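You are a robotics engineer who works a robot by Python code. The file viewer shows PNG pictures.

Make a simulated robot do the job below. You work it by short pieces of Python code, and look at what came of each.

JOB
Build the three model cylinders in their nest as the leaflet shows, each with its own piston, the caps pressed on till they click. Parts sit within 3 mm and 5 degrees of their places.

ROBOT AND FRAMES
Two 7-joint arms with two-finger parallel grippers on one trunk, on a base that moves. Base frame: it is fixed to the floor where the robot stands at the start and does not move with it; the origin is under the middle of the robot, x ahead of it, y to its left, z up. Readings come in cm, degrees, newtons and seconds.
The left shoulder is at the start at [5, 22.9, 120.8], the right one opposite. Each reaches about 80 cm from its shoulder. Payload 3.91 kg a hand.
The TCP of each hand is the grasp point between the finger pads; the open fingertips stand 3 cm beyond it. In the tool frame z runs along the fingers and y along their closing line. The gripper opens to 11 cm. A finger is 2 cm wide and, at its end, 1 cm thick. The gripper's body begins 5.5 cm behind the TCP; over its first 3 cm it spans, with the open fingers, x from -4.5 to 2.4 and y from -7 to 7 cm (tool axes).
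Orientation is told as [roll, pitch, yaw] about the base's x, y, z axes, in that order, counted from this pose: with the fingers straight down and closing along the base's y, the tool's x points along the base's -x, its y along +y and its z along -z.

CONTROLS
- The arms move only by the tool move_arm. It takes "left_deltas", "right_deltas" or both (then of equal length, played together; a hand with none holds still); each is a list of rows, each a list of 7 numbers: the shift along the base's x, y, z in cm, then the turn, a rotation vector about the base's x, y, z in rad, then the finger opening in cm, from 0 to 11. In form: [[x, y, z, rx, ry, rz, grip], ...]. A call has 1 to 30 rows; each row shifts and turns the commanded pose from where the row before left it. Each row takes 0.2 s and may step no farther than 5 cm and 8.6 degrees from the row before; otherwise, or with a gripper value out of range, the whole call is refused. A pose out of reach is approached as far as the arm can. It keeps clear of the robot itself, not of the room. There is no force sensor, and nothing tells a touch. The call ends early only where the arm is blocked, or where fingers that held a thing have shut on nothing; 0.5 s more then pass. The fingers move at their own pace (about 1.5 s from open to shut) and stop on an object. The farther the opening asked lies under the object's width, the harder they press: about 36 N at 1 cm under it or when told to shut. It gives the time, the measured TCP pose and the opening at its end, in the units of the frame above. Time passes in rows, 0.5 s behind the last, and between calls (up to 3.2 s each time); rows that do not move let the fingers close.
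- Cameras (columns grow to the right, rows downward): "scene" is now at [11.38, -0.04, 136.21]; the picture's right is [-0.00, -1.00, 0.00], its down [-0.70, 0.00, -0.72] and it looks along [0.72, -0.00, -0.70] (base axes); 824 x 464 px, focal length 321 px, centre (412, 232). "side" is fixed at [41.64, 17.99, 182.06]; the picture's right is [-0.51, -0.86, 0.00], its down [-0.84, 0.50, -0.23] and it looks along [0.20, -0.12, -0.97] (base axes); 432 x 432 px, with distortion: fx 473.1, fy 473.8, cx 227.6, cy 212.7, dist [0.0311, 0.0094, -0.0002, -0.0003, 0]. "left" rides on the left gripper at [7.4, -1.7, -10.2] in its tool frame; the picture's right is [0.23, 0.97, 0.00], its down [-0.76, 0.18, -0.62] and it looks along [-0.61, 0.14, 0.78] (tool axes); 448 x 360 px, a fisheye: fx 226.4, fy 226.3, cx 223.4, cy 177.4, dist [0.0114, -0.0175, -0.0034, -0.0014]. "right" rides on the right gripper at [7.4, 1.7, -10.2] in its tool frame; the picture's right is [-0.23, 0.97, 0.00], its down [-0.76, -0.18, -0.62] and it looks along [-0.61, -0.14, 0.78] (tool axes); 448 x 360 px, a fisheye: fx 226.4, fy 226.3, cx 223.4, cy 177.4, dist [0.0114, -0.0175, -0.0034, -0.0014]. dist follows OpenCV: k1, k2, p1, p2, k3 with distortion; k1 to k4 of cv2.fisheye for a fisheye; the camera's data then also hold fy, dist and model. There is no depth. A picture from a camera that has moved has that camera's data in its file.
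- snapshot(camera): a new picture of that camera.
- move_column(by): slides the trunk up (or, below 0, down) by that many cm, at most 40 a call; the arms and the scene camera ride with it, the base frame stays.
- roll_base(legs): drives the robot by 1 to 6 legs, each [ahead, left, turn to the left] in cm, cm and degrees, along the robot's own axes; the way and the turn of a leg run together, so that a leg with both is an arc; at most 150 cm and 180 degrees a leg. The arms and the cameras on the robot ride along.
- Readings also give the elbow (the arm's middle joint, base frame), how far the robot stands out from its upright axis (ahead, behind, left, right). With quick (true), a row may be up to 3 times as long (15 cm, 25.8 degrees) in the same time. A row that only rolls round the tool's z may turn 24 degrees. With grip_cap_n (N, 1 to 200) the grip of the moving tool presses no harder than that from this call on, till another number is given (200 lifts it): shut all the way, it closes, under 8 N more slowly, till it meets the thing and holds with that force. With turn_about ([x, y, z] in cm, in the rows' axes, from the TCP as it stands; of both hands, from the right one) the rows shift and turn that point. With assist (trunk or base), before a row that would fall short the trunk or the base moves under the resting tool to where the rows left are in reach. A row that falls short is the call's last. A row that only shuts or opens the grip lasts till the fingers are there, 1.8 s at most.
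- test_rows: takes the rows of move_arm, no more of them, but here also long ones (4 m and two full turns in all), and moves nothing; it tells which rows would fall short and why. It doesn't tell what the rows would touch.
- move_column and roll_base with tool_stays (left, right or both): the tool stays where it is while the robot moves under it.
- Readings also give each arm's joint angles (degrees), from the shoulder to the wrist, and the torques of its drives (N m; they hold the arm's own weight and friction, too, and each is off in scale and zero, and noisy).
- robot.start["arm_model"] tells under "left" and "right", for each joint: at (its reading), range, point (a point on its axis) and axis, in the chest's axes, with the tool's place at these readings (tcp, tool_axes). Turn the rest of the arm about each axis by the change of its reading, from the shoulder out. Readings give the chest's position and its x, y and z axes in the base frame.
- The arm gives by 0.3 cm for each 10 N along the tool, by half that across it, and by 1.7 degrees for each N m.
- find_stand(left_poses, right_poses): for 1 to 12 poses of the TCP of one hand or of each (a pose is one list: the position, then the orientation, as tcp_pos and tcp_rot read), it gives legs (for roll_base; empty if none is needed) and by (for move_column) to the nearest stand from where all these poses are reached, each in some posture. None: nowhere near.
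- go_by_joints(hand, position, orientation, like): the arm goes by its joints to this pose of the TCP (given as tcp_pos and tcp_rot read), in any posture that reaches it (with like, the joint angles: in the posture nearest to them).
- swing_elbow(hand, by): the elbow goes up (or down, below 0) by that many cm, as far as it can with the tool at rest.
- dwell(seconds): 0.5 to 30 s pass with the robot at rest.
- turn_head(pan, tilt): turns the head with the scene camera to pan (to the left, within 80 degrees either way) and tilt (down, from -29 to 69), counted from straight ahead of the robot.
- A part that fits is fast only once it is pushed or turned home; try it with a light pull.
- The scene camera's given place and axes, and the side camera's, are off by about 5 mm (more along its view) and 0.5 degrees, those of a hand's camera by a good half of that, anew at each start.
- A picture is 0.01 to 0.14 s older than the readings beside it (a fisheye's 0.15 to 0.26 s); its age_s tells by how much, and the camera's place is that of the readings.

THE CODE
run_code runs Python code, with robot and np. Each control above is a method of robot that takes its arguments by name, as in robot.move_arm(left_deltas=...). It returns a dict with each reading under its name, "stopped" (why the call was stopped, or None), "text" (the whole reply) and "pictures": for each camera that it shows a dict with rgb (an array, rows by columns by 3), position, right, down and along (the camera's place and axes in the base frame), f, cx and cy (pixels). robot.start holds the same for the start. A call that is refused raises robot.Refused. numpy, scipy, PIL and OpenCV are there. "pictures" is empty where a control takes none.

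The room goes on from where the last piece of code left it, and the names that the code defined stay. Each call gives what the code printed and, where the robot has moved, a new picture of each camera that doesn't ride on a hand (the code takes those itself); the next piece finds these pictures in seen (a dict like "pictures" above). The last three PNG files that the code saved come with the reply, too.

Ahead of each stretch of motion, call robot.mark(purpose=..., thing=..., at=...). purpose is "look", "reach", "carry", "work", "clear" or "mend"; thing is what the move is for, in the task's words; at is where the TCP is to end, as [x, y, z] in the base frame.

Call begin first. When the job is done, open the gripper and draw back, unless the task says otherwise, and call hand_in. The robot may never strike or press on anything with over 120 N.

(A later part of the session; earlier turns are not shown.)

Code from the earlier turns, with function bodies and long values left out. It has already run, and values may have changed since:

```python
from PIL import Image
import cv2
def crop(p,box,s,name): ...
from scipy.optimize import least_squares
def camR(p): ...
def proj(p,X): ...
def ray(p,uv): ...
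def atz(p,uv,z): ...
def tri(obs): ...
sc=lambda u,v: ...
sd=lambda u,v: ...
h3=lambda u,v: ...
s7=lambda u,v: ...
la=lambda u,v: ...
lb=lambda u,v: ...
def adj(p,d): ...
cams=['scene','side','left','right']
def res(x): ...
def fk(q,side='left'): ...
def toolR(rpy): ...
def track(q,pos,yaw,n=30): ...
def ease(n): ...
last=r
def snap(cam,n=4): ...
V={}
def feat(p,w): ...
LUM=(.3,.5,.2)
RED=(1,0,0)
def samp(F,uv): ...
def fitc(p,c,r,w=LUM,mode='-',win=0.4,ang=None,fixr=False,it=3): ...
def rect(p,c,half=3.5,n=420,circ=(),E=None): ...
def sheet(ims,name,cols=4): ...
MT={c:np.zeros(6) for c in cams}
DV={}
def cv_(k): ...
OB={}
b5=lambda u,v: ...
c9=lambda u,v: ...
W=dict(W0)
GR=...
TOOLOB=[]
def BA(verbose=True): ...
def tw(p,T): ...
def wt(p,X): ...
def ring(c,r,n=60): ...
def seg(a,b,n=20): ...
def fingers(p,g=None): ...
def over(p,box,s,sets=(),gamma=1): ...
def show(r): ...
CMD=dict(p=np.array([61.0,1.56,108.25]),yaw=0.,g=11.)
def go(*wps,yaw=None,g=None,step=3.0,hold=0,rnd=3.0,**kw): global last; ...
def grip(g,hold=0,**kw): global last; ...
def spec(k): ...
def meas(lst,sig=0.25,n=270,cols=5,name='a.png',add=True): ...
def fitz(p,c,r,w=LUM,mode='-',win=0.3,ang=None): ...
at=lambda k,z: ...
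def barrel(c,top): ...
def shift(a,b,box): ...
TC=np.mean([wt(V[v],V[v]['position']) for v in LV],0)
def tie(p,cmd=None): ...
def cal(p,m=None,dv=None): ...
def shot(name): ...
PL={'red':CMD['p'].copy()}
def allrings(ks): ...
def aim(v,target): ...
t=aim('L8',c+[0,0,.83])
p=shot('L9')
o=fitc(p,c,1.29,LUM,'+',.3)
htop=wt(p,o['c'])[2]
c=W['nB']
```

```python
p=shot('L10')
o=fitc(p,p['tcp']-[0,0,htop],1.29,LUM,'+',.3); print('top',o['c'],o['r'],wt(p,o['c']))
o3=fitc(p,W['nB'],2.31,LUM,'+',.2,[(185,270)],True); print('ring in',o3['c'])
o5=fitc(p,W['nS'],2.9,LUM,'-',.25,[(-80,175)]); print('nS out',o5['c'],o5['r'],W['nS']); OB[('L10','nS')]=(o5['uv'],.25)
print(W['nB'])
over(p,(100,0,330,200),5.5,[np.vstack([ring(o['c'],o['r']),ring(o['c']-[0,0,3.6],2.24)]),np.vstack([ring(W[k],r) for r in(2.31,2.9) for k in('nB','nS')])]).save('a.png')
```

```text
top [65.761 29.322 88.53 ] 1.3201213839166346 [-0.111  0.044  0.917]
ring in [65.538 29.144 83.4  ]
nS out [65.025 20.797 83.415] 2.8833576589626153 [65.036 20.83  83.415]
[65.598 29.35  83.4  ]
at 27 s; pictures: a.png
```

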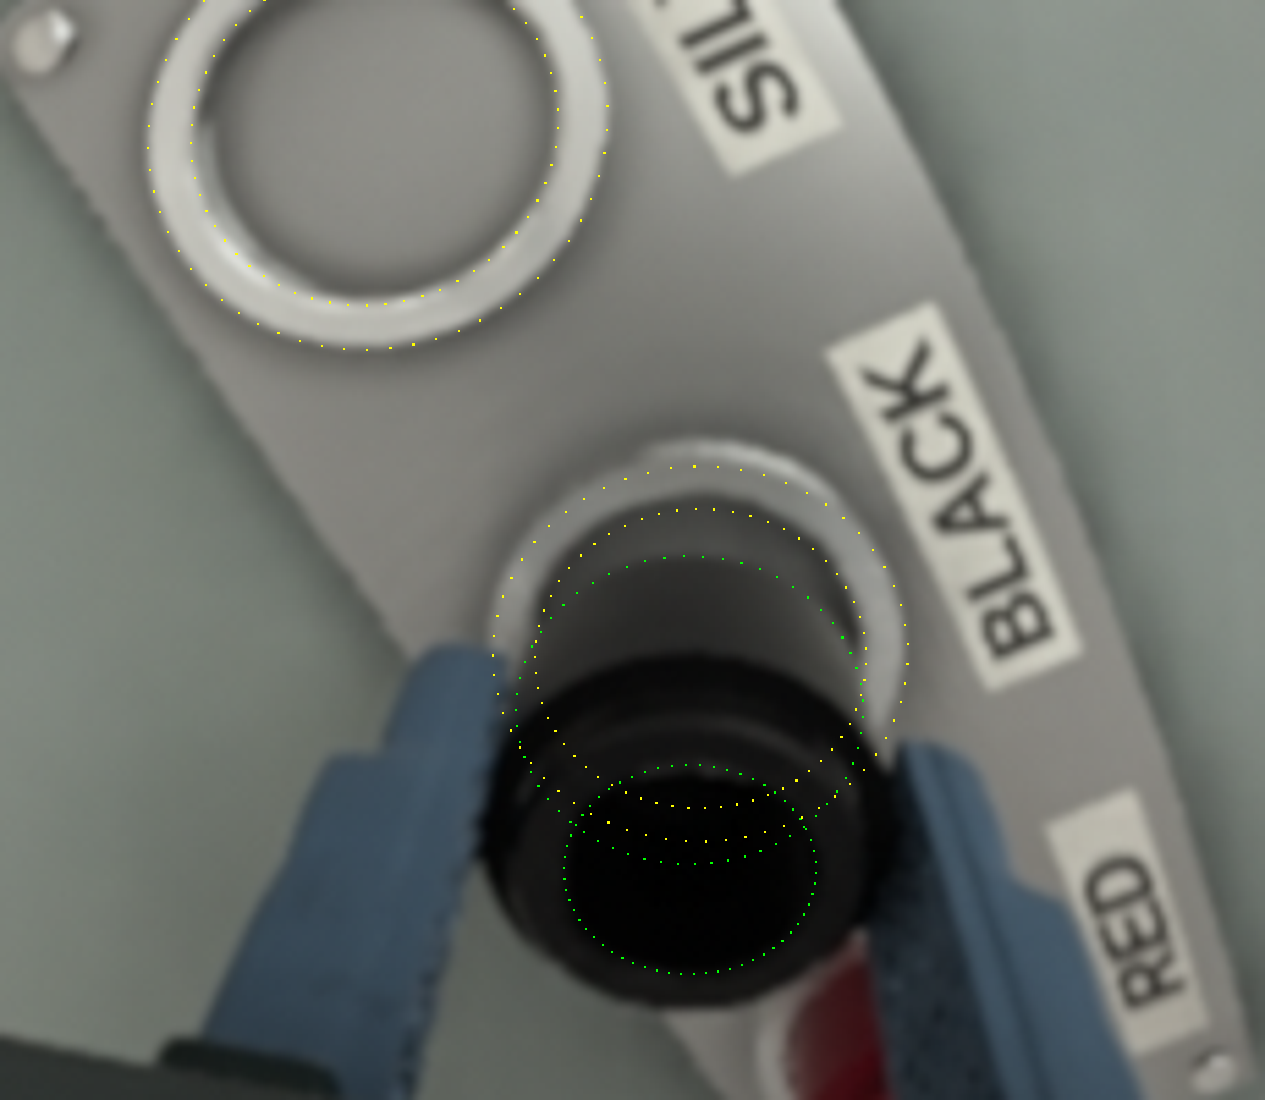

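```python
ax=W['nR']-W['nS']; ax[2]=0; ax/=np.linalg.norm(ax); fw=np.array([ax[1],-ax[0],0])
def patch(p,c,ha,hb,res=0.025):
    a=np.arange(-ha,ha+1e-6,res); b=np.arange(-hb,hb+1e-6,res)
    X=np.asarray(c)-b[:,None,None]*fw-a[None,:,None]*ax
    uv=proj(p,X); inside=(uv[...,0].min()>1)&(uv[...,1].min()>1)&(uv[...,0].max()<p['rgb'].shape[1]-1)&(uv[...,1].max()<p['rgb'].shape[0]-1)
    return samp(feat(p,LUM),uv).astype(np.float32),inside
TP={}
def mk(name,v,c,ha=1.0,hb=0.75):
    TP[name]=(patch(cv_(v),c,ha,hb)[0],ha,hb); W[name]=np.array(c,float); OB[(v,name)]=(proj(cv_(v),c),0.15)
def trk(v,name,sig=0.15,thr=0.9):
    T,ha,hb=TP[name]; p=cv_(v); I,ins=patch(p,W[name],ha+.4,hb+.4)
    if not patch(p,W[name],ha+.1,hb+.1)[1]: return None
    M=cv2.matchTemplate(I,T,cv2.TM_CCOEFF_NORMED); i,j=np.unravel_index(M.argmax(),M.shape)
    if M.max()<thr or min(i,j)<1 or i>M.shape[0]-2 or j>M.shape[1]-2: return None
    sp=lambda a,b,c:(a-c)/(2*(a-2*b+c))
    di=i+sp(*M[i-1:i+2,j])-(M.shape[0]-1)/2; dj=j+sp(*M[i,j-1:j+2])-(M.shape[1]-1)/2
    d=-di*.025*fw-dj*.025*ax; OB[(v,name)]=(proj(p,W[name]+d),sig); return d[:2],round(float(M.max()),3)
lab=np.array([61.84,38.05,82.65])
for i,s in enumerate((-1.0,1.0)): mk('tR%d'%i,'L5',lab+ax*s)
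for i,s in enumerate((-1.5,1.5)): mk('tB%d'%i,'L10',lab+ax*(s-8.5))
mk('tB2','L10',lab+ax*(2.1-8.5),0.55)
mk('tS2','L10',lab+ax*(2.1-17),0.55)
sheet([Image.fromarray(t[0].clip(0,255).astype(np.uint8)).resize((t[0].shape[1]*3,t[0].shape[0]*3)) for t in TP.values()],'a.png',6)
for v,sig,thr in [('L5',.15,.9),('L6b',.15,.9),('L7',.15,.9),('L10',.15,.9),('side0',.3,.6),('S1',.3,.6),('L1',.3,.6)]:
    for n in TP: print(v,n,trk(v,n,sig,thr))
del OB[('L5','nR')]
import inspect
def BA(verbose=False):
    vs=sorted({v for v,k in OB}); ns=sorted({k for v,k in OB}); ni={k:i for i,k in enumerate(ns)}
    by={v:[k for vv,k in OB if vv==v] for v in vs}
    D={v:([ni[k] for k in by[v]],np.array([OB[(v,k)][0] for k in by[v]]),np.array([OB[(v,k)][1] for k in by[v]])[:,None]) for v in vs}
    def un(x): return dict(zip(cams,x[:24].reshape(4,6))),dict(zip(vs,x[24:24+6*len(vs)].reshape(-1,6))),x[24+6*len(vs):].reshape(-1,3)
    def f(x):
        M,dv,X=un(x); r=[]
        for v in vs:
            i,uv,s=D[v]; r.append(((proj(cal(V[v],M[V[v]['cam']],dv[v]),X[i])-uv)/s).ravel())
            r.append(dv[v]/(np.array([.055,.055,.055,.05,.05,.05]) if V[v]['cam']=='left' else np.array([.1,.1,.1,.07,.07,.07])))
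        for v,T,uv,s in TOOLOB:
            p=V[v]; r.append((proj(cal(p,M[p['cam']]),p['tcp']+toolR(p['rot'])@T)-uv)/s)
        for c in cams: r.append(M[c]/(0.5 if c in('scene','side') else 0.3))
        for g in GR:
            z=np.array([X[ni[k],2] for k in g if k in ni])
            if len(z): r.append((z-z.mean())/0.01)
        r.append((X[ni['nR']]+X[ni['nS']]-2*X[ni['nB']])/0.01)
        r.append(((X-np.array([W[k] for k in ns]))/20).ravel())
        return np.concatenate(r)
    x0=np.concatenate([MT[c] for c in cams]+[DV.get(v,np.zeros(6)) for v in vs]+[W[k] for k in ns])
    o=least_squares(f,x0,loss='soft_l1',f_scale=2,max_nfev=8)
    M,dv,X=un(o.x); MT.update(M); DV.update(dv); W.update(dict(zip(ns,X)))
    sg=np.sqrt(np.diag(np.linalg.inv(o.jac.T@o.jac))); sM,_,sX=un(sg)
    print('cost',o.cost,len(o.fun)-len(x0)-X.size); print('left mount',MT['left'],sM['left'])
    if verbose:
        for k in (ns if verbose is True else verbose): print(k,W[k],sX[ni[k]])
    for (v,k),(uv,s) in OB.items():
        e=proj(cv_(v),W[k])-uv
        if np.abs(e).max()>3*s: print('  out',v,k,e)
GR.append(list(TP))
BA(['nR','nB','nS','black']+list(TP))
for v in('L5','L6b','L7','L10'): print(v,DV[v],cv_(v)['tcp'],V[v].get('cmd'))
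p=cv_('L10'); htop=cv_('L9')['tcp'][2]-W['black'][2]
o=fitc(p,p['tcp']-[0,0,htop],1.29,LUM,'+',.2,[(-40,160)]); print('top',o['c'],o['r'],wt(p,o['c']))
o=fitc(p,p['tcp']-[0,0,htop+.6],2.25,LUM,'+',.2,[(130,330)]); print('shoulder',o['c'],o['r'],wt(p,o['c']))
q=cv_('L9');o=fitc(q,q['tcp']-[0,0,htop+.6],2.25,LUM,'+',.2,[(130,330)]); print('shoulder9',o['r'],wt(q,o['c']))
print('ring in',fitc(p,W['nB'],2.42,LUM,'+',.2,[(165,290)])['c'],fitc(p,W['nB'],2.42,LUM,'+',.2,[(165,290)])['r'])
```

```text
L5 tR0 (array([ 0., -0.]), 1.0)
L5 tR1 (array([0., 0.]), 1.0)
L5 tB0 None
L5 tB1 None
L5 tB2 (array([0.01 , 0.272]), 0.987)
L5 tS2 None
L6b tR0 (array([-0.07 ,  0.043]), 0.992)
L6b tR1 (array([-0.07 ,  0.065]), 0.989)
L6b tB0 None
L6b tB1 None
L6b tB2 (array([-0.062,  0.278]), 0.975)
L6b tS2 None
L7 tR0 (array([-0.135,  0.1  ]), 0.989)
L7 tR1 (array([-0.135,  0.128]), 0.989)
L7 tB0 None
L7 tB1 None
L7 tB2 (array([-0.121,  0.329]), 0.97)
L7 tS2 None
L10 tR0 (array([-0.018, -0.317]), 0.955)
L10 tR1 (array([-0.023, -0.341]), 0.932)
L10 tB0 (array([ 0., -0.]), 1.0)
L10 tB1 (array([0., 0.]), 1.0)
L10 tB2 (array([ 0., -0.]), 1.0)
L10 tS2 (array([-0.,  0.]), 1.0)
side0 tR0 (array([-0.072, -0.004]), 0.902)
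side0 tR1 (array([-0.065,  0.011]), 0.905)
side0 tB0 (array([-0.04 ,  0.139]), 0.858)
side0 tB1 (array([-0.046,  0.192]), 0.873)
side0 tB2 (array([-0.048,  0.202]), 0.868)
side0 tS2 (array([-0.063,  0.047]), 0.799)
S1 tR0 (array([-0.118, -0.218]), 0.792)
S1 tR1 (array([-0.099, -0.113]), 0.78)
S1 tB0 (array([-0.067,  0.05 ]), 0.835)
S1 tB1 (array([-0.071,  0.149]), 0.845)
S1 tB2 (array([-0.074,  0.164]), 0.872)
S1 tS2 (array([-0.06 , -0.001]), 0.903)
L1 tR0 None
L1 tR1 None
L1 tB0 (array([-0.06,  0.14]), 0.683)
L1 tB1 (array([-0.056,  0.155]), 0.73)
L1 tB2 (array([-0.073,  0.135]), 0.75)
L1 tS2 (array([-0.068, -0.011]), 0.691)
cost 134.41998475820887 265
left mount [ 0.049  0.115  0.391 -0.047 -0.368 -0.253] [0.039 0.039 0.08  0.094 0.072 0.072]
nR [66.116 37.774 83.42 ] [0.052 0.065 0.089]
nB [65.581 29.297 83.42 ] [0.045 0.054 0.089]
nS [65.046 20.823 83.42 ] [0.045 0.051 0.089]
black [ 65.419 -12.819  85.874] [0.056 0.056 0.082]
tR0 [61.751 36.976 82.624] [0.045 0.061 0.092]
tR1 [61.876 38.997 82.625] [0.045 0.065 0.092]
tB0 [61.196 28.152 82.637] [0.045 0.055 0.092]
tB1 [61.383 31.166 82.641] [0.046 0.059 0.092]
tB2 [61.411 31.856 82.619] [0.044 0.055 0.091]
tS2 [60.89  23.218 82.631] [0.045 0.052 0.091]
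  out left0 trayFL [-0.383  1.669]
  out L6b tB2 [0.516 0.617]
  out L7 tR0 [ 0.62  -0.065]
  out L7 tR1 [ 0.522 -0.137]
  out L7 tB2 [1.49 0.5 ]
L5 [-0.052 -0.034  0.037 -0.01   0.001  0.004] [66.119 37.67  89.976] None
L6b [ 0.023 -0.088 -0.001 -0.007 -0.002  0.008] [66.138 37.678 87.079] [66.083 37.723 86.997]
L7 [ 0.132 -0.158 -0.03  -0.011 -0.011  0.014] [66.262 37.529 86.814] [66.083 37.723 86.997]
L10 [-0.031  0.095  0.118  0.028  0.011  0.005] [65.683 29.305 89.565] [65.558 29.35  89.5  ]
top [65.726 29.354 88.651] 1.3607532063196157 [-0.063  0.003  0.913]
shoulder [65.786 29.398 88.051] 2.2912569029200833 [-0.138 -0.01   1.513]
shoulder9 2.293295852777602 [-0.134 -0.023  1.513]
ring in [65.543 29.213 83.42 ] 2.2987787056102404
at 27 s; pictures: a.png
```

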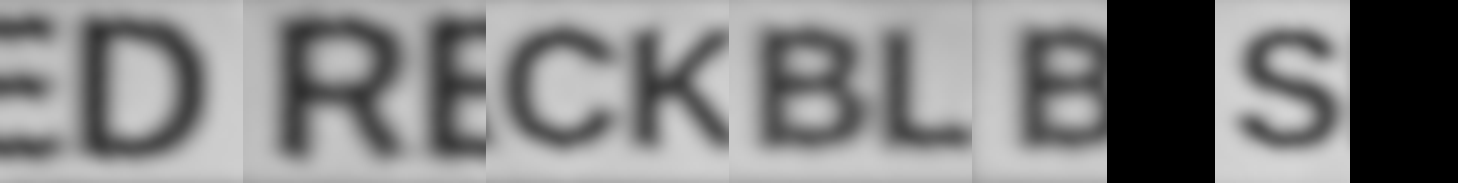

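```python
_ls=least_squares
class _O: pass
def gn(f,x0,n=4):
    x=np.array(x0,float)
    for it in range(n):
        r=f(x); J=np.empty((len(r),len(x)))
        for j in range(len(x)):
            y=x.copy(); y[j]+=1e-4; J[:,j]=(f(y)-r)/1e-4
        w=np.ones(len(r))
        for k in range(6):
            dx=np.linalg.solve((J*w[:,None]).T@J,-(J*w[:,None]).T@r); w=1/np.sqrt(1+((r+J@dx)/2)**2)
        x+=dx
        if np.abs(dx).max()<0.02: break
    o=_O(); o.x=x; o.fun=f(x); o.jac=J; o.cost=0.5*float(o.fun@o.fun); return o
def least_squares(f,x0,**kw):
    return gn(f,x0) if len(x0)>30 else _ls(f,x0,**kw)
BA(['nR','nB','nS','black']+list(TP))
for v in('L5','L6b','L7','L10'): print(v,DV[v],cv_(v)['tcp'],V[v].get('cmd'))
p=cv_('L10'); htop=cv_('L9')['tcp'][2]-W['black'][2]
o=fitc(p,p['tcp']-[0,0,htop+.6],2.25,LUM,'+',.2,[(130,330)]); print('shoulder',o['c'],o['r'],wt(p,o['c']))
o=fitc(p,W['nB'],2.35,LUM,'+',.2,[(165,290)]);print('ring in',o['c'],o['r'])
o=fitc(p,W['nS'],2.35,LUM,'+',.2,[(70,175),(-80,-50)]);print('ring S in',o['c'],o['r'])
q=cv_('L5');o=fitc(q,W['nR'],2.35,LUM,'+',.2,[(165,290)]);print('ring R in',o['c'],o['r'])
```

```text
cost 77.50151821203151 265
left mount [ 0.069  0.11   0.451 -0.057 -0.333 -0.234] [0.035 0.037 0.067 0.086 0.066 0.065]
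nR [66.103 37.852 83.415] [0.048 0.054 0.077]
nB [65.571 29.361 83.416] [0.042 0.044 0.077]
nS [65.038 20.87  83.416] [0.042 0.042 0.077]
black [ 65.423 -12.802  85.837] [0.052 0.048 0.073]
tR0 [61.731 37.094 82.54 ] [0.04  0.049 0.079]
tR1 [61.855 39.117 82.54 ] [0.041 0.052 0.079]
tB0 [61.183 28.264 82.541] [0.041 0.043 0.078]
tB1 [61.371 31.316 82.541] [0.041 0.045 0.079]
tB2 [61.407 31.926 82.54 ] [0.04  0.043 0.078]
tS2 [60.873 23.283 82.54 ] [0.042 0.042 0.078]
  out left0 trayFL [-0.447  1.606]
L5 [-0.053 -0.009  0.076 -0.003  0.004  0.007] [66.118 37.695 90.016] None
L6b [ 0.016 -0.017 -0.056 -0.002 -0.004  0.006] [66.131 37.749 87.024] [66.083 37.723 86.997]
L7 [ 0.077 -0.067 -0.077 -0.005 -0.008 -0.002] [66.207 37.62  86.767] [66.083 37.723 86.997]
L10 [-0.029  0.099  0.2    0.017  0.008 -0.009] [65.685 29.309 89.647] [65.558 29.35  89.5  ]
shoulder [65.778 29.44  88.097] 2.2887084407932132 [-0.157  0.024  1.55 ]
ring in [65.546 29.278 83.416] 2.3056606799676143
ring S in [64.967 20.88  83.416] 2.316023974406484
ring R in [66.072 37.773 83.415] 2.292072567316235
at 27 s; pictures: none, as the robot has not moved
```

```python
for v in [k for k in V if V[k]['cam']=='left']:
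    pos,C,t,ro=V[v]['raw']; print(v,t,pos-toolR(V[v]['rot'])@TC-t,(V[v]['cmd']-t) if 'cmd' in V[v] else '', cv_(v)['tcp']-t)
go(CMD['p']+[-.19,-.08,-1.35],step=0.6,hold=1)
```

```text
left0 [ 37.27  18.51 108.21] [ 0.197 -0.12   0.053]  [ 0.026 -0.045  0.041]
L1 [ 61.04   1.55 108.26] [-0.042 -0.016 -0.023]  [-0.033  0.031 -0.03 ]
L2 [71.53 -0.15 93.42] [ 0.035  0.02  -0.027]  [ 0.034 -0.007  0.003]
L3 [71.62  0.   86.71] [ 0.022 -0.055  0.099]  [ 0.004 -0.011  0.02 ]
L4 [71.62 -0.01 86.71] [ 0.004 -0.055  0.099]  [ 0.053 -0.019 -0.022]
L5 [66.22 37.7  89.96] [-0.245  0.023 -0.102]  [-0.102 -0.005  0.056]
L6 [66.15 37.75 87.07] [-0.175  0.081  0.05 ] [-0.067 -0.027 -0.073] [-0.035  0.016  0.01 ]
L6b [66.15 37.75 87.07] [-0.175  0.081  0.05 ] [-0.067 -0.027 -0.073] [-0.019 -0.001 -0.046]
L7 [66.14 37.69 86.82] [-0.049 -0.013  0.122] [-0.057  0.033  0.177] [ 0.067 -0.07  -0.053]
L8 [ 65.48 -12.89  90.39] [-0.116  0.072 -0.057] [-0.088  0.08   0.11 ] [-0.066  0.017 -0.029]
L9 [ 65.34 -12.78  86.75] [ 0.013 -0.094  0.185] [0.05  0.035 0.073] [ 0.003 -0.019  0.037]
L10 [65.73 29.22 89.45] [-0.077 -0.049 -0.015] [-0.172  0.13   0.05 ] [-0.045  0.089  0.197]
t 27.8 stop None tcp [65.38, 29.37, 88.05] [0.1, 0.1, 44.9] grip 4.52 | cmd [65.368 29.27  88.15 ] 
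   q [61.4, 75.0, -79.9, 90.9, -97.8, 72.7, -118.7] tq [8.11, 5.83, 4.63, 0.89, -0.05, 0.09, -0.13] elb [37.43, 35.54, 116.02] chest z 120.78
at 28 s; pictures: scene, side
```

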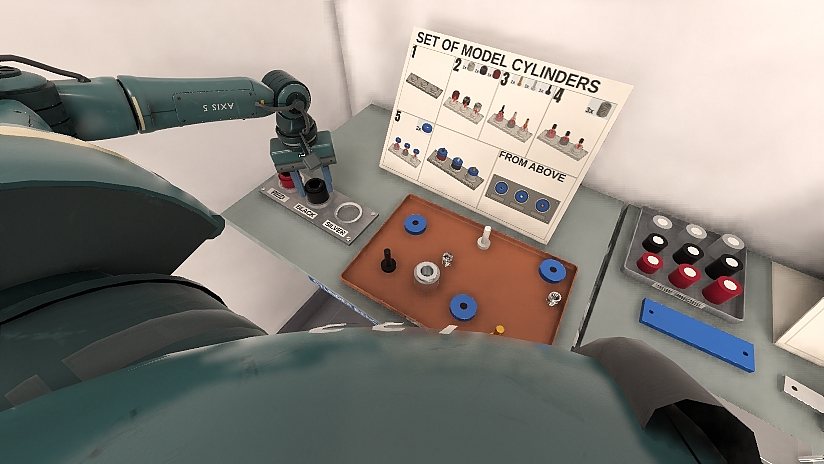

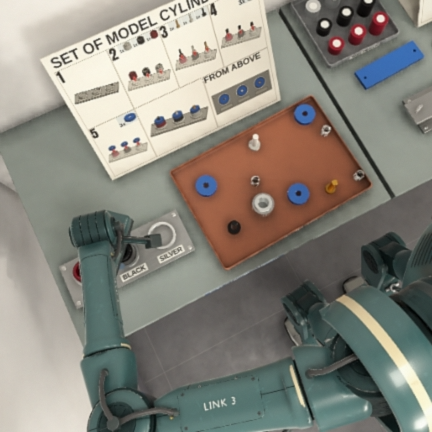

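```python
def loc(v,names=None,quiet=False):
    """locate a hand picture on the stored nest marks"""
    DV.pop(v,None)
    got=[n for n in TP if trk(v,n,0.2,0.88)]
    ks=[k for vv,k in OB if vv==v]; X=np.array([W[k] for k in ks]); uv=np.array([OB[(v,k)][0] for k in ks]); s=np.array([OB[(v,k)][1] for k in ks])[:,None]
    o=_ls(lambda d:np.r_[((proj(cal(V[v],MT['left'],d),X)-uv)/s).ravel(),d/np.array([.07,.07,.07,.05,.05,.05])],np.zeros(6))
    DV[v]=o.x; p=cv_(v)
    if not quiet: print(v,ks,'dv',o.x[:3],'cost',round(o.cost,1),'tcp',p['tcp'],'tcp-cmd',p['tcp']-V[v]['cmd'])
    return p
shot('L11'); p=loc('L11')
o=fitc(p,p['tcp']-[0,0,htop+.55],2.25,LUM,'+',.2,[(130,330)]); print('shoulder',o['c'],o['r'],wt(p,o['c']))
o3=fitc(p,W['nB'],2.31,LUM,'+',.15,[(175,280)],True);print('ring in',o3['c'],W['nB'])
over(p,(150,60,310,200),7,[ring(o['c']-[0,0,3.05],2.25),np.vstack([ring(W[k],r) for r in(2.31,2.9) for k in('nB','nS')])],0.7).save('a.png')
```

```text
L11 ['tR0', 'tR1', 'tB0', 'tB1', 'tB2', 'tS2'] dv [ 0.115 -0.176  0.166] cost 8.1 tcp [65.498 29.202 88.238] tcp-cmd [ 0.13  -0.068  0.088]
shoulder [65.577 29.309 86.738] 2.283653348430137 [-0.133  0.017  1.5  ]
ring in [65.484 29.303 83.416] [65.571 29.361 83.416]
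at 28 s; pictures: a.png
```

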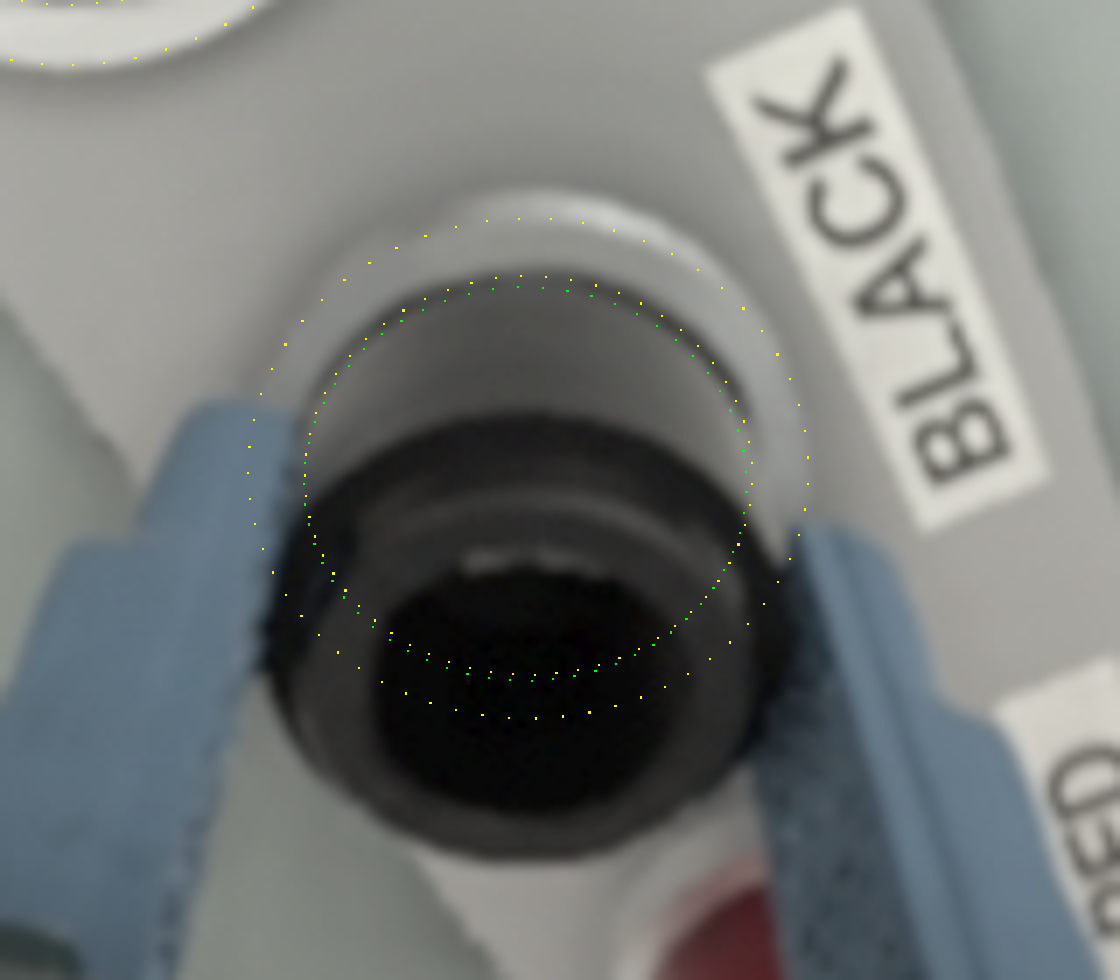

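```python
go(CMD['p']+[-.04,.01,-1.05],step=0.4,hold=1)
shot('L12'); p=loc('L12')
o=fitc(p,p['tcp']-[0,0,htop+.55],2.25,LUM,'+',.2,[(130,330)]); print('shoulder',o['c'],o['r'],wt(p,o['c']))
over(p,(150,60,310,200),7,[np.vstack([ring(W[k],r) for r in(2.31,2.9) for k in('nB','nS')])],0.7).save('a.png')
```

```text
t 28.7 stop None tcp [65.38, 29.25, 87.13] [0.1, 0.0, 44.9] grip 4.52 | cmd [65.328 29.28  87.1  ] 
   q [60.4, 74.5, -80.3, 90.2, -98.2, 71.3, -118.7] tq [7.62, 5.46, 4.1, 0.48, 0.02, 0.3, -0.19] elb [37.54, 35.29, 115.86] chest z 120.79
L12 ['tR0', 'tR1', 'tB0', 'tB1', 'tB2', 'tS2'] dv [ 0.071  0.005 -0.029] cost 0.7 tcp [65.437 29.24  87.112] tcp-cmd [ 0.109 -0.04   0.012]
shoulder [65.521 29.354 85.613] 2.2864783352677764 [-0.138  0.019  1.5  ]
at 29 s; pictures: scene, side, a.png
```

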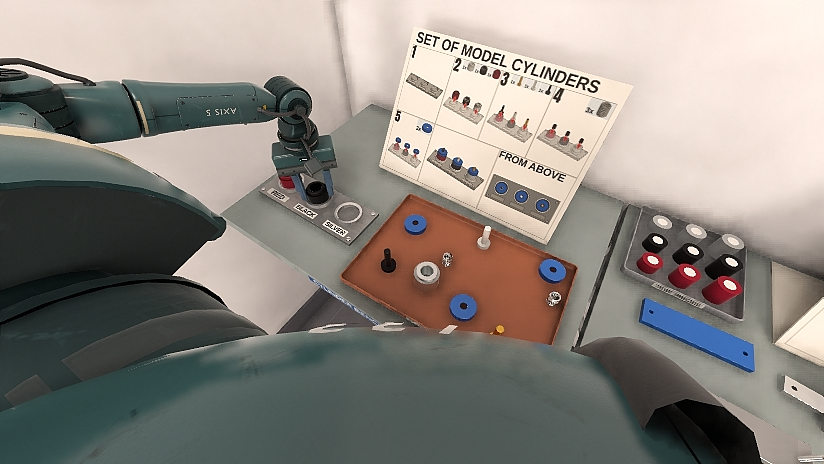

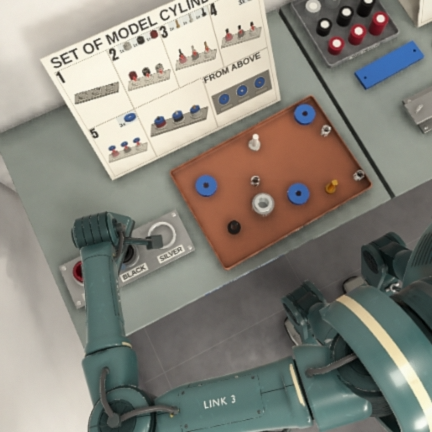

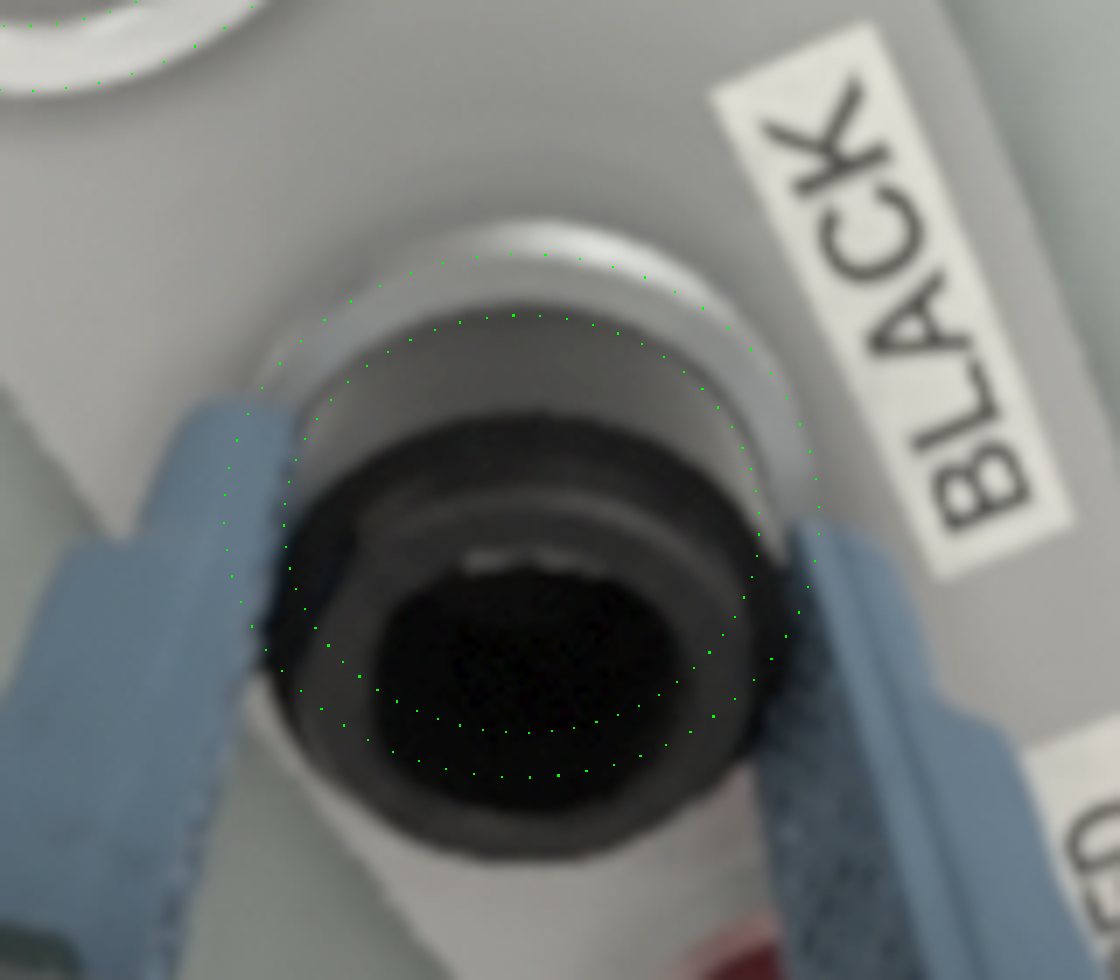

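```python
PL['black']=CMD['p'].copy()
robot.mark(purpose='clear',thing='black barrel',at=list(CMD['p']+[0,0,7]))
grip(6.2)
shot('L13'); p=loc('L13')
o=fitc(p,np.r_[W['nB'][:2],85.61],2.25,LUM,'+',.2,[(130,330)]); print('shoulder',o['c'],o['r'],wt(p,o['c']))
c=W['silver']; print(c)
robot.mark(purpose='reach',thing='silver barrel',at=[c[0],c[1],86.7])
t=c+[-.02,.06,0]
go(CMD['p']+[0,0,7],[t[0],t[1],94],[t[0],t[1],86.78],step=2.5)
grip(3.0)
p=shot('L14'); o=fitc(p,c,1.1,LUM,'+',.3); print('held',wt(p,o['c']),o['r'])
over(p,(0,0,448,260),3,[allrings(['silver','capB','capC','capA','s1','s2','s3','pw','pb','py'])]).save('a.png')
```

```text
t 29.3 stop None tcp [65.35, 29.3, 86.99] [0.1, 0.0, 44.9] grip 6.22 | cmd [65.328 29.28  87.1  ] 
   q [60.3, 74.4, -80.3, 90.2, -98.2, 71.2, -118.7] tq [8.16, 5.68, 4.54, 0.53, 0.03, 0.18, -0.13] elb [37.54, 35.29, 115.86] chest z 120.78
L13 ['tB0', 'tB1', 'tB2', 'tS2'] dv [ 0.071 -0.057 -0.06 ] cost 1.4 tcp [65.432 29.246 86.945] tcp-cmd [ 0.104 -0.034 -0.155]
shoulder [65.49  29.298 85.61 ] 2.2476820702918197 [-0.077 -0.007  1.335]
[59.662 -0.837 85.838]
t 33.5 stop None tcp [59.71, -0.9, 86.69] [0.1, 0.0, 44.9] grip 6.22 | cmd [59.642 -0.777 86.78 ] 
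   q [62.5, 46.0, -88.4, 117.4, -115.4, 82.9, -62.4] tq [9.57, 2.42, 4.3, 2.59, 0.02, 0.25, -0.1] elb [49.18, 26.95, 110.22] chest z 120.75
t 34.8 stop None tcp [59.72, -0.9, 86.7] [0.1, 0.0, 44.9] grip 4.52 | cmd [59.642 -0.777 86.78 ] 
   q [62.5, 46.0, -88.4, 117.4, -115.4, 82.9, -62.4] tq [9.59, 1.91, 4.12, 2.23, 0.04, 0.23, -0.08] elb [49.18, 26.95, 110.22] chest z 120.75
held [-0.089 -0.004  0.863] 1.1035744408163612
at 35 s; pictures: scene, side, a.png
```

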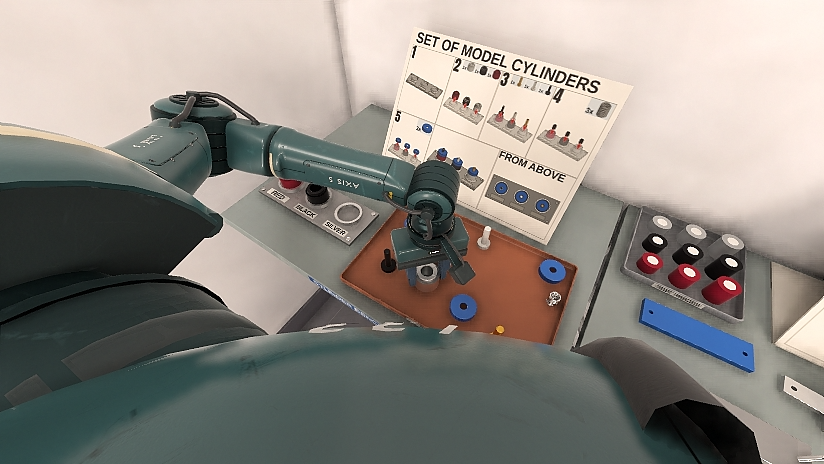

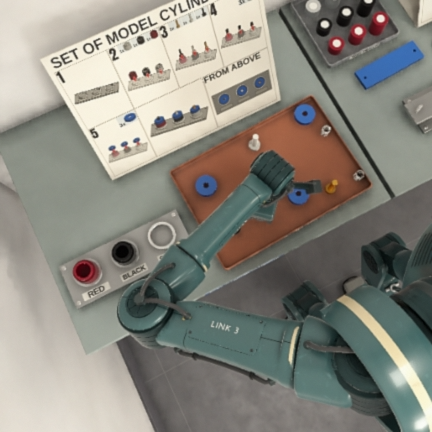

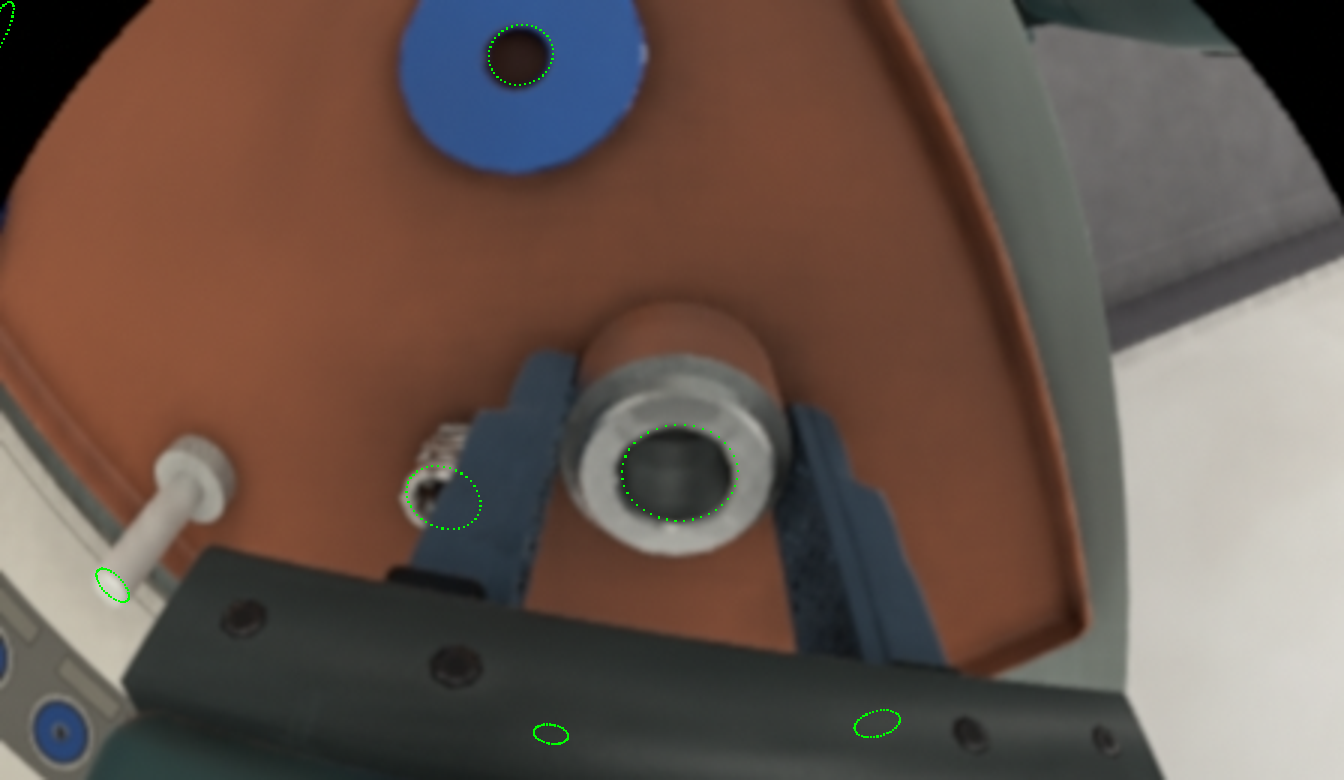

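```python
htop=0.87
robot.mark(purpose='carry',thing='silver barrel',at=[64.9,20.8,87.1])
go(CMD['p']+[0,0,8],[64.83,20.85,94.5],[64.83,20.85,88.4],step=2.5,hold=1)
```

```text
t 38.1 stop None tcp [64.85, 20.71, 88.3] [0.0, 0.0, 44.9] grip 4.52 | cmd [64.83 20.85 88.4 ] 
   q [61.9, 70.9, -80.7, 102.5, -102.9, 75.2, -102.6] tq [8.79, 5.6, 4.79, 1.44, 0.01, 0.25, -0.08] elb [39.12, 34.62, 115.25] chest z 120.75
at 38 s; pictures: scene, side
```

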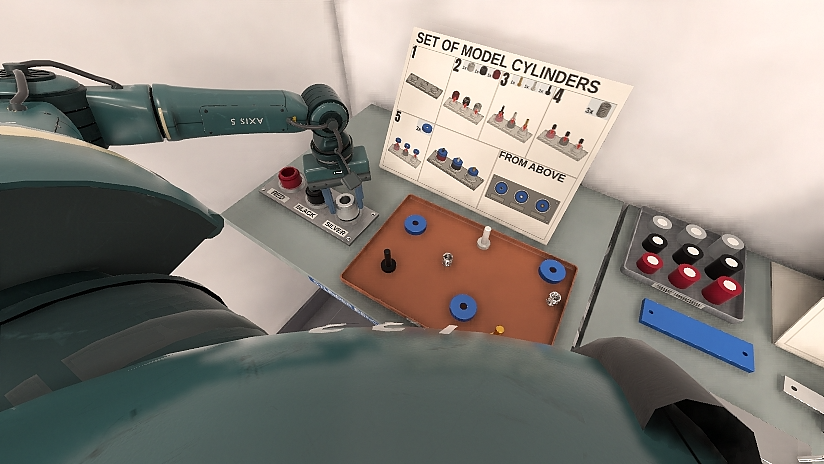

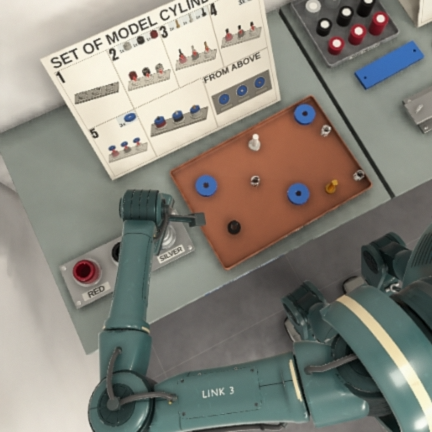

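```python
shot('L15'); p=loc('L15')
o=fitc(p,p['tcp']-[0,0,htop],1.1,LUM,'+',.2); print('top',o['c'],o['r'],wt(p,o['c']))
o3=fitc(p,W['nS'],2.31,LUM,'+',.15,[(175,280)],True);print('ring in',o3['c'],W['nS'])
over(p,(130,20,330,200),6,[np.vstack([ring(o['c']-[0,0,3.6],2.25),ring(o['c'],1.1)]),np.vstack([ring(W[k],r) for r in(2.31,2.9) for k in('nB','nS')])]).save('a.png')
```

```text
L15 ['tB0', 'tS2'] dv [ 0.054 -0.01  -0.026] cost 0.5 tcp [64.887 20.712 88.289] tcp-cmd [ 0.057 -0.138 -0.111]
top [64.939 20.77  87.419] 1.1146658656191748 [-0.077  0.003  0.87 ]
ring in [64.922 20.769 83.416] [65.038 20.87  83.416]
at 38 s; pictures: a.png
```

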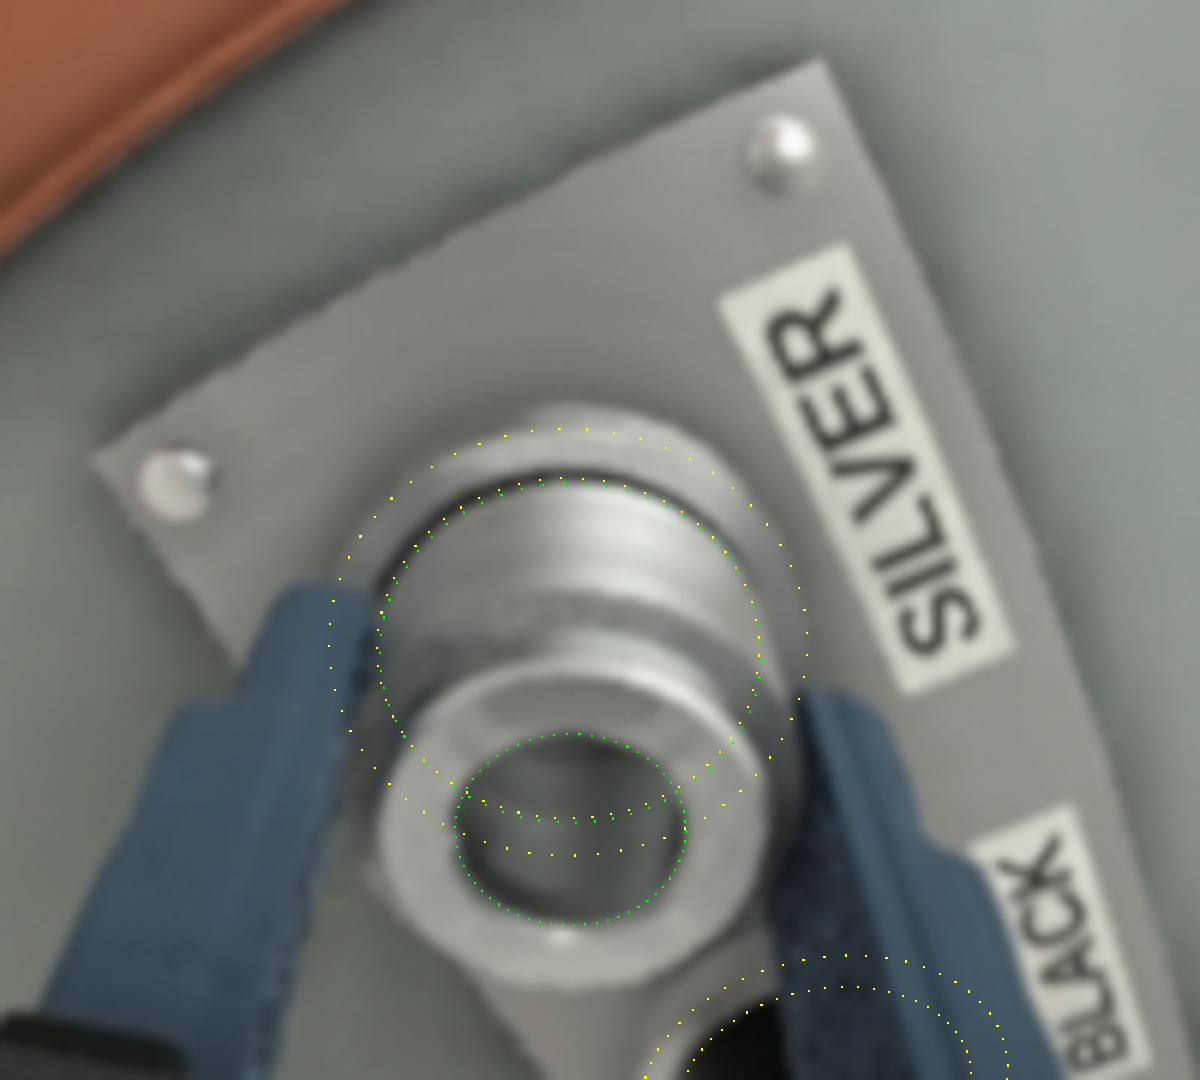

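```python
lab=np.r_[(W['tR0']+W['tR1'])/2]
for i,s in enumerate((-1.6,0.2)): mk('tS%d'%i,'L15',lab+ax*(s-17))
GR[-1]=list(TP)
go(CMD['p']+[.04,.05,-.3],CMD['p']+[.04,.05,-1.28],step=0.4,hold=1)
shot('L16'); p=loc('L16')
o=fitc(p,p['tcp']-[0,0,htop],1.1,LUM,'+',.2); print('top',o['c'],o['r'],wt(p,o['c']))
assert o['c'][2]<86.35 and abs(wt(p,o['c'])[0]+.08)<.08
PL['silver']=CMD['p'].copy()
robot.mark(purpose='clear',thing='silver barrel',at=list(CMD['p']+[0,0,7]))
grip(6.2)
shot('L17'); p=loc('L17')
o=fitc(p,np.r_[W['nS'][:2],86.16],1.1,LUM,'+',.2); print('top',o['c'],o['r'],wt(p,o['c']))
c=W['pb']; print(c)
robot.mark(purpose='reach',thing='black piston',at=[c[0],c[1],88.9])
def go2(*wps,g,after,**kw):
    """as go, but the fingers change only once the hand has come 'after' cm along its way"""
    mv=robot.move_arm; g0=CMD['g']
    class Rb:
        def move_arm(s,left_deltas,**k):
            d=0
            for r in left_deltas:
                if d<after: r[6]=g0
                d+=np.linalg.norm(r[:3])
            return mv(left_deltas=left_deltas,**k)
    real=globals()['robot']; globals()['robot']=Rb()
    try: return go(*wps,g=g,**kw)
    finally: globals()['robot']=real
t=c+[-.03,.09,0]
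go2(CMD['p']+[0,0,7],[t[0],t[1],94],[t[0],t[1],91.3],g=3.0,after=6,step=2.2,hold=1)
q=cv_('L5'); O,d=ray(q,(226.4,151.4)); cc=np.array([66.09,37.69])
for z in np.arange(85.5,86.6,.2): print(round(z-(q['tcp'][2]-4.43),2),np.linalg.norm(atz(q,(226.4,151.4),z)[:2]-cc).round(2))
```

```text
t 39.5 stop None tcp [64.92, 20.82, 87.02] [0.1, 0.0, 44.9] grip 4.52 | cmd [64.87 20.9  87.12] 
   q [60.7, 70.0, -81.2, 101.2, -103.7, 73.6, -102.8] tq [8.36, 4.47, 4.59, 0.84, 0.08, 0.24, -0.13] elb [39.8, 34.32, 115.14] chest z 120.75
L16 ['tB0', 'tB1', 'tB2', 'tS2', 'tS0', 'tS1'] dv [ 0.013 -0.038 -0.002] cost 1.3 tcp [64.944 20.779 87.048] tcp-cmd [ 0.074 -0.121 -0.072]
top [64.996 20.834 86.178] 1.1125935791428012 [-0.075  0.001  0.87 ]
t 40.4 stop None tcp [64.92, 20.82, 87.02] [0.1, 0.0, 44.9] grip 6.23 | cmd [64.87 20.9  87.12] 
   q [60.7, 70.0, -81.2, 101.1, -103.7, 73.6, -102.8] tq [8.57, 4.79, 4.53, 1.24, 0.05, 0.18, -0.12] elb [39.8, 34.32, 115.14] chest z 120.75
L17 ['tS2', 'tS0', 'tS1'] dv [ 0.016 -0.048  0.004] cost 0.5 tcp [64.947 20.769 87.054] tcp-cmd [ 0.077 -0.131 -0.066]
top [64.996 20.843 86.16 ] 1.1111987066638636 [-0.087  0.017  0.894]
[58.765  6.762 87.438]
t 43.2 stop None tcp [58.69, 6.8, 91.2] [0.2, -0.2, 45.0] grip 2.98 | cmd [58.735  6.852 91.3  ] 
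   q [65.5, 62.0, -84.1, 124.9, -108.7, 83.8, -71.7] tq [7.51, 3.05, 3.94, 1.74, -0.12, 0.11, -0.17] elb [43.64, 32.21, 114.09] chest z 120.77
-0.09 1.84
0.11 1.72
0.31 1.59
0.51 1.47
0.71 1.35
0.91 1.22
at 43 s; pictures: scene, side
```

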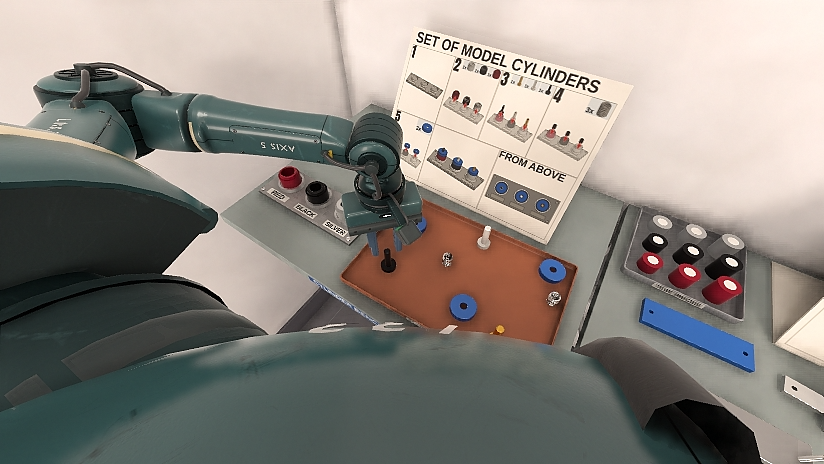

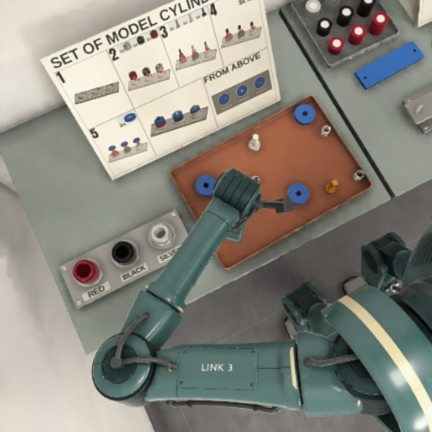

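```python
p=shot('L18')
o=fitc(p,W['pb'],.56,RED,'+',.2,[(-35,140)]); print('rod top',o['c'],o['r'],wt(p,o['c']))
o2=fitc(p,at('pb',82.25),1.45,RED,'+',.25,[(155,315)]); print('foot',o2['c'],o2['r'],wt(p,o2['c']))
over(p,(100,0,360,220),5,[np.vstack([ring(o['c'],o['r']),ring(o2['c'],o2['r'])]),allrings(['capA','s1','capB']),fingers(p)],0.7).save('a.png')
```

```text
rod top [58.745  6.815 87.438] 0.5776768116478858 [-0.021 -0.051  3.773]
foot [58.775  6.832 82.25 ] 1.3944444602459223 [-0.032 -0.077  8.961]
at 43 s; pictures: a.png
```

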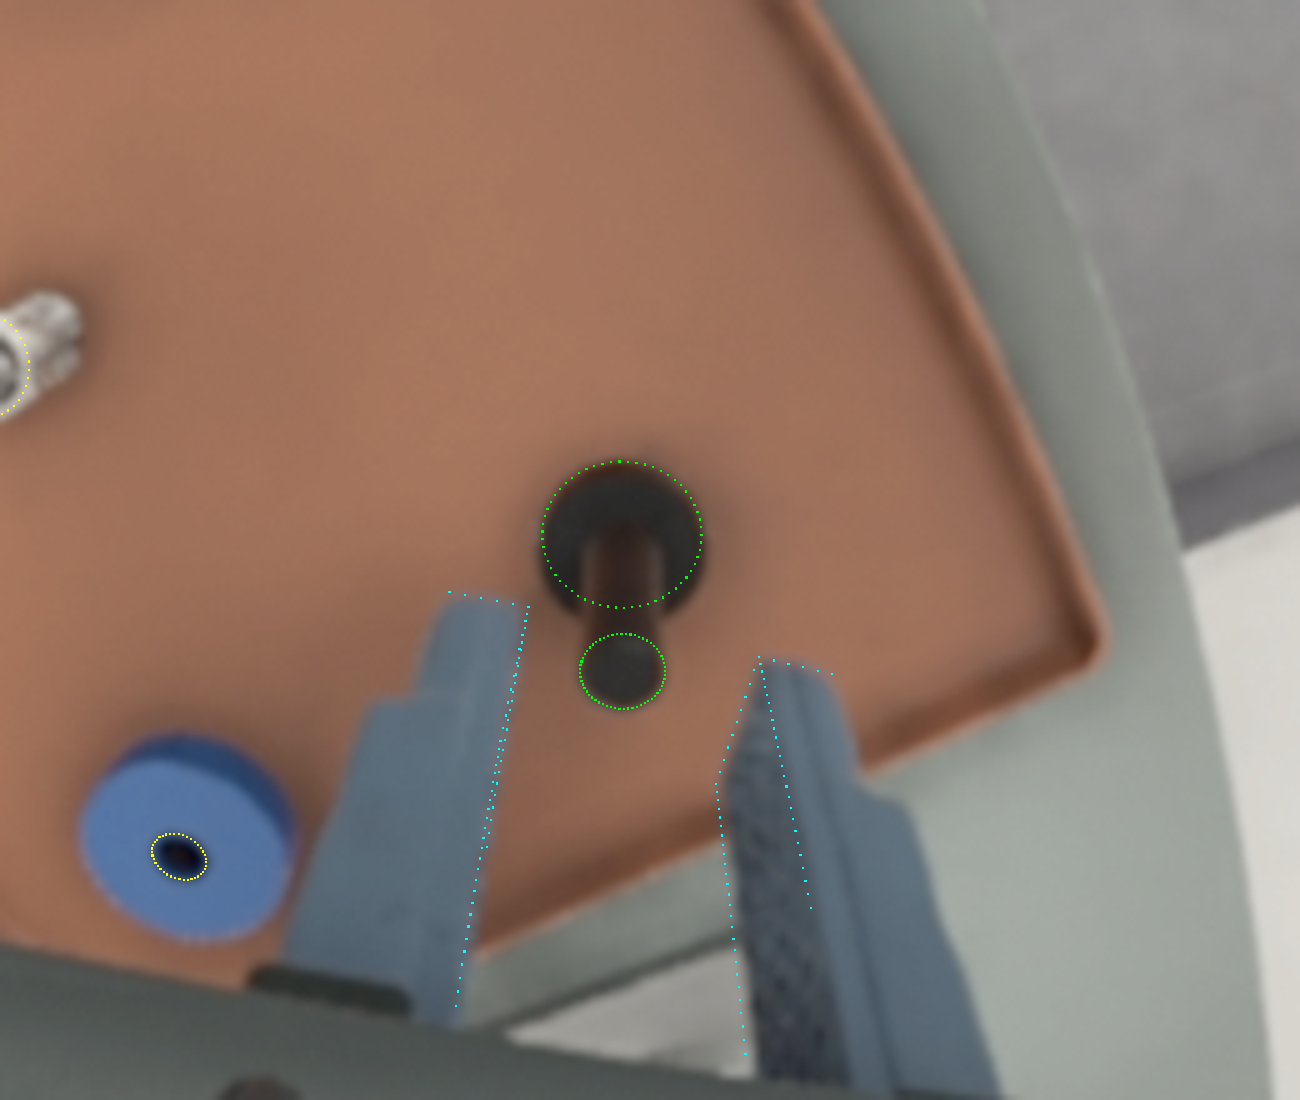

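```python
go(CMD['p']+[.05,-.02,-2.37],step=0.9)
grip(0,grip_cap_n=20)
p=shot('L19')
def piston(p,rh,w,mode,wh=None,mh=None,zt=1.4):
    o=fitc(p,tw(p,[0,0,zt]),.57,w,mode,.2,[(5,100)],True)
    o2=fitc(p,tw(p,[0,0,zt+5.2]),rh,wh or w,mh or mode,.25,[(170,300)],True)
    print('rod top',o['c'],wt(p,o['c']),round(o['rms'],3),' foot',o2['c'],wt(p,o2['c']),round(o2['rms'],3)); return o,o2
piston(p,1.42,RED,'+')
assert 0.8<last['left_grip_width']<1.3
robot.mark(purpose='carry',thing='black piston',at=[66.08,37.8,89.6])
go(CMD['p']+[0,0,7],[66.0,37.85,96],[66.0,37.85,94.2],step=2.8,hold=1)
```

```text
t 44.3 stop None tcp [58.86, 6.79, 88.75] [0.2, -0.2, 45.0] grip 2.98 | cmd [58.785  6.832 88.93 ] 
   q [62.9, 61.0, -85.6, 122.8, -111.8, 81.1, -72.1] tq [7.54, 2.94, 3.61, 1.85, -0.08, 0.1, -0.13] elb [43.46, 32.12, 113.33] chest z 120.78
t 45.7 stop None tcp [58.85, 6.78, 88.73] [0.2, -0.2, 45.0] grip 1.08 | cmd [58.785  6.832 88.93 ] 
   q [62.9, 61.0, -85.6, 122.8, -111.8, 81.1, -72.0] tq [8.14, 3.12, 4.01, 1.79, -0.01, 0.17, -0.12] elb [43.63, 31.98, 113.01] chest z 120.77
rod top [58.814  6.804 87.371] [-0.013  0.021  1.4  ] 0.005  foot [58.841  6.829 82.171] [-0.028  0.004  6.6  ] 0.01
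t 49.0 stop None tcp [65.96, 37.79, 94.14] [0.2, -0.2, 45.0] grip 1.08 | cmd [66.   37.85 94.2 ] 
   q [68.9, 78.4, -78.5, 79.1, -92.5, 80.1, -134.6] tq [7.92, 5.69, 4.57, 0.65, -0.09, 0.14, -0.04] elb [36.3, 36.08, 118.26] chest z 120.83
at 49 s; pictures: scene, side
```

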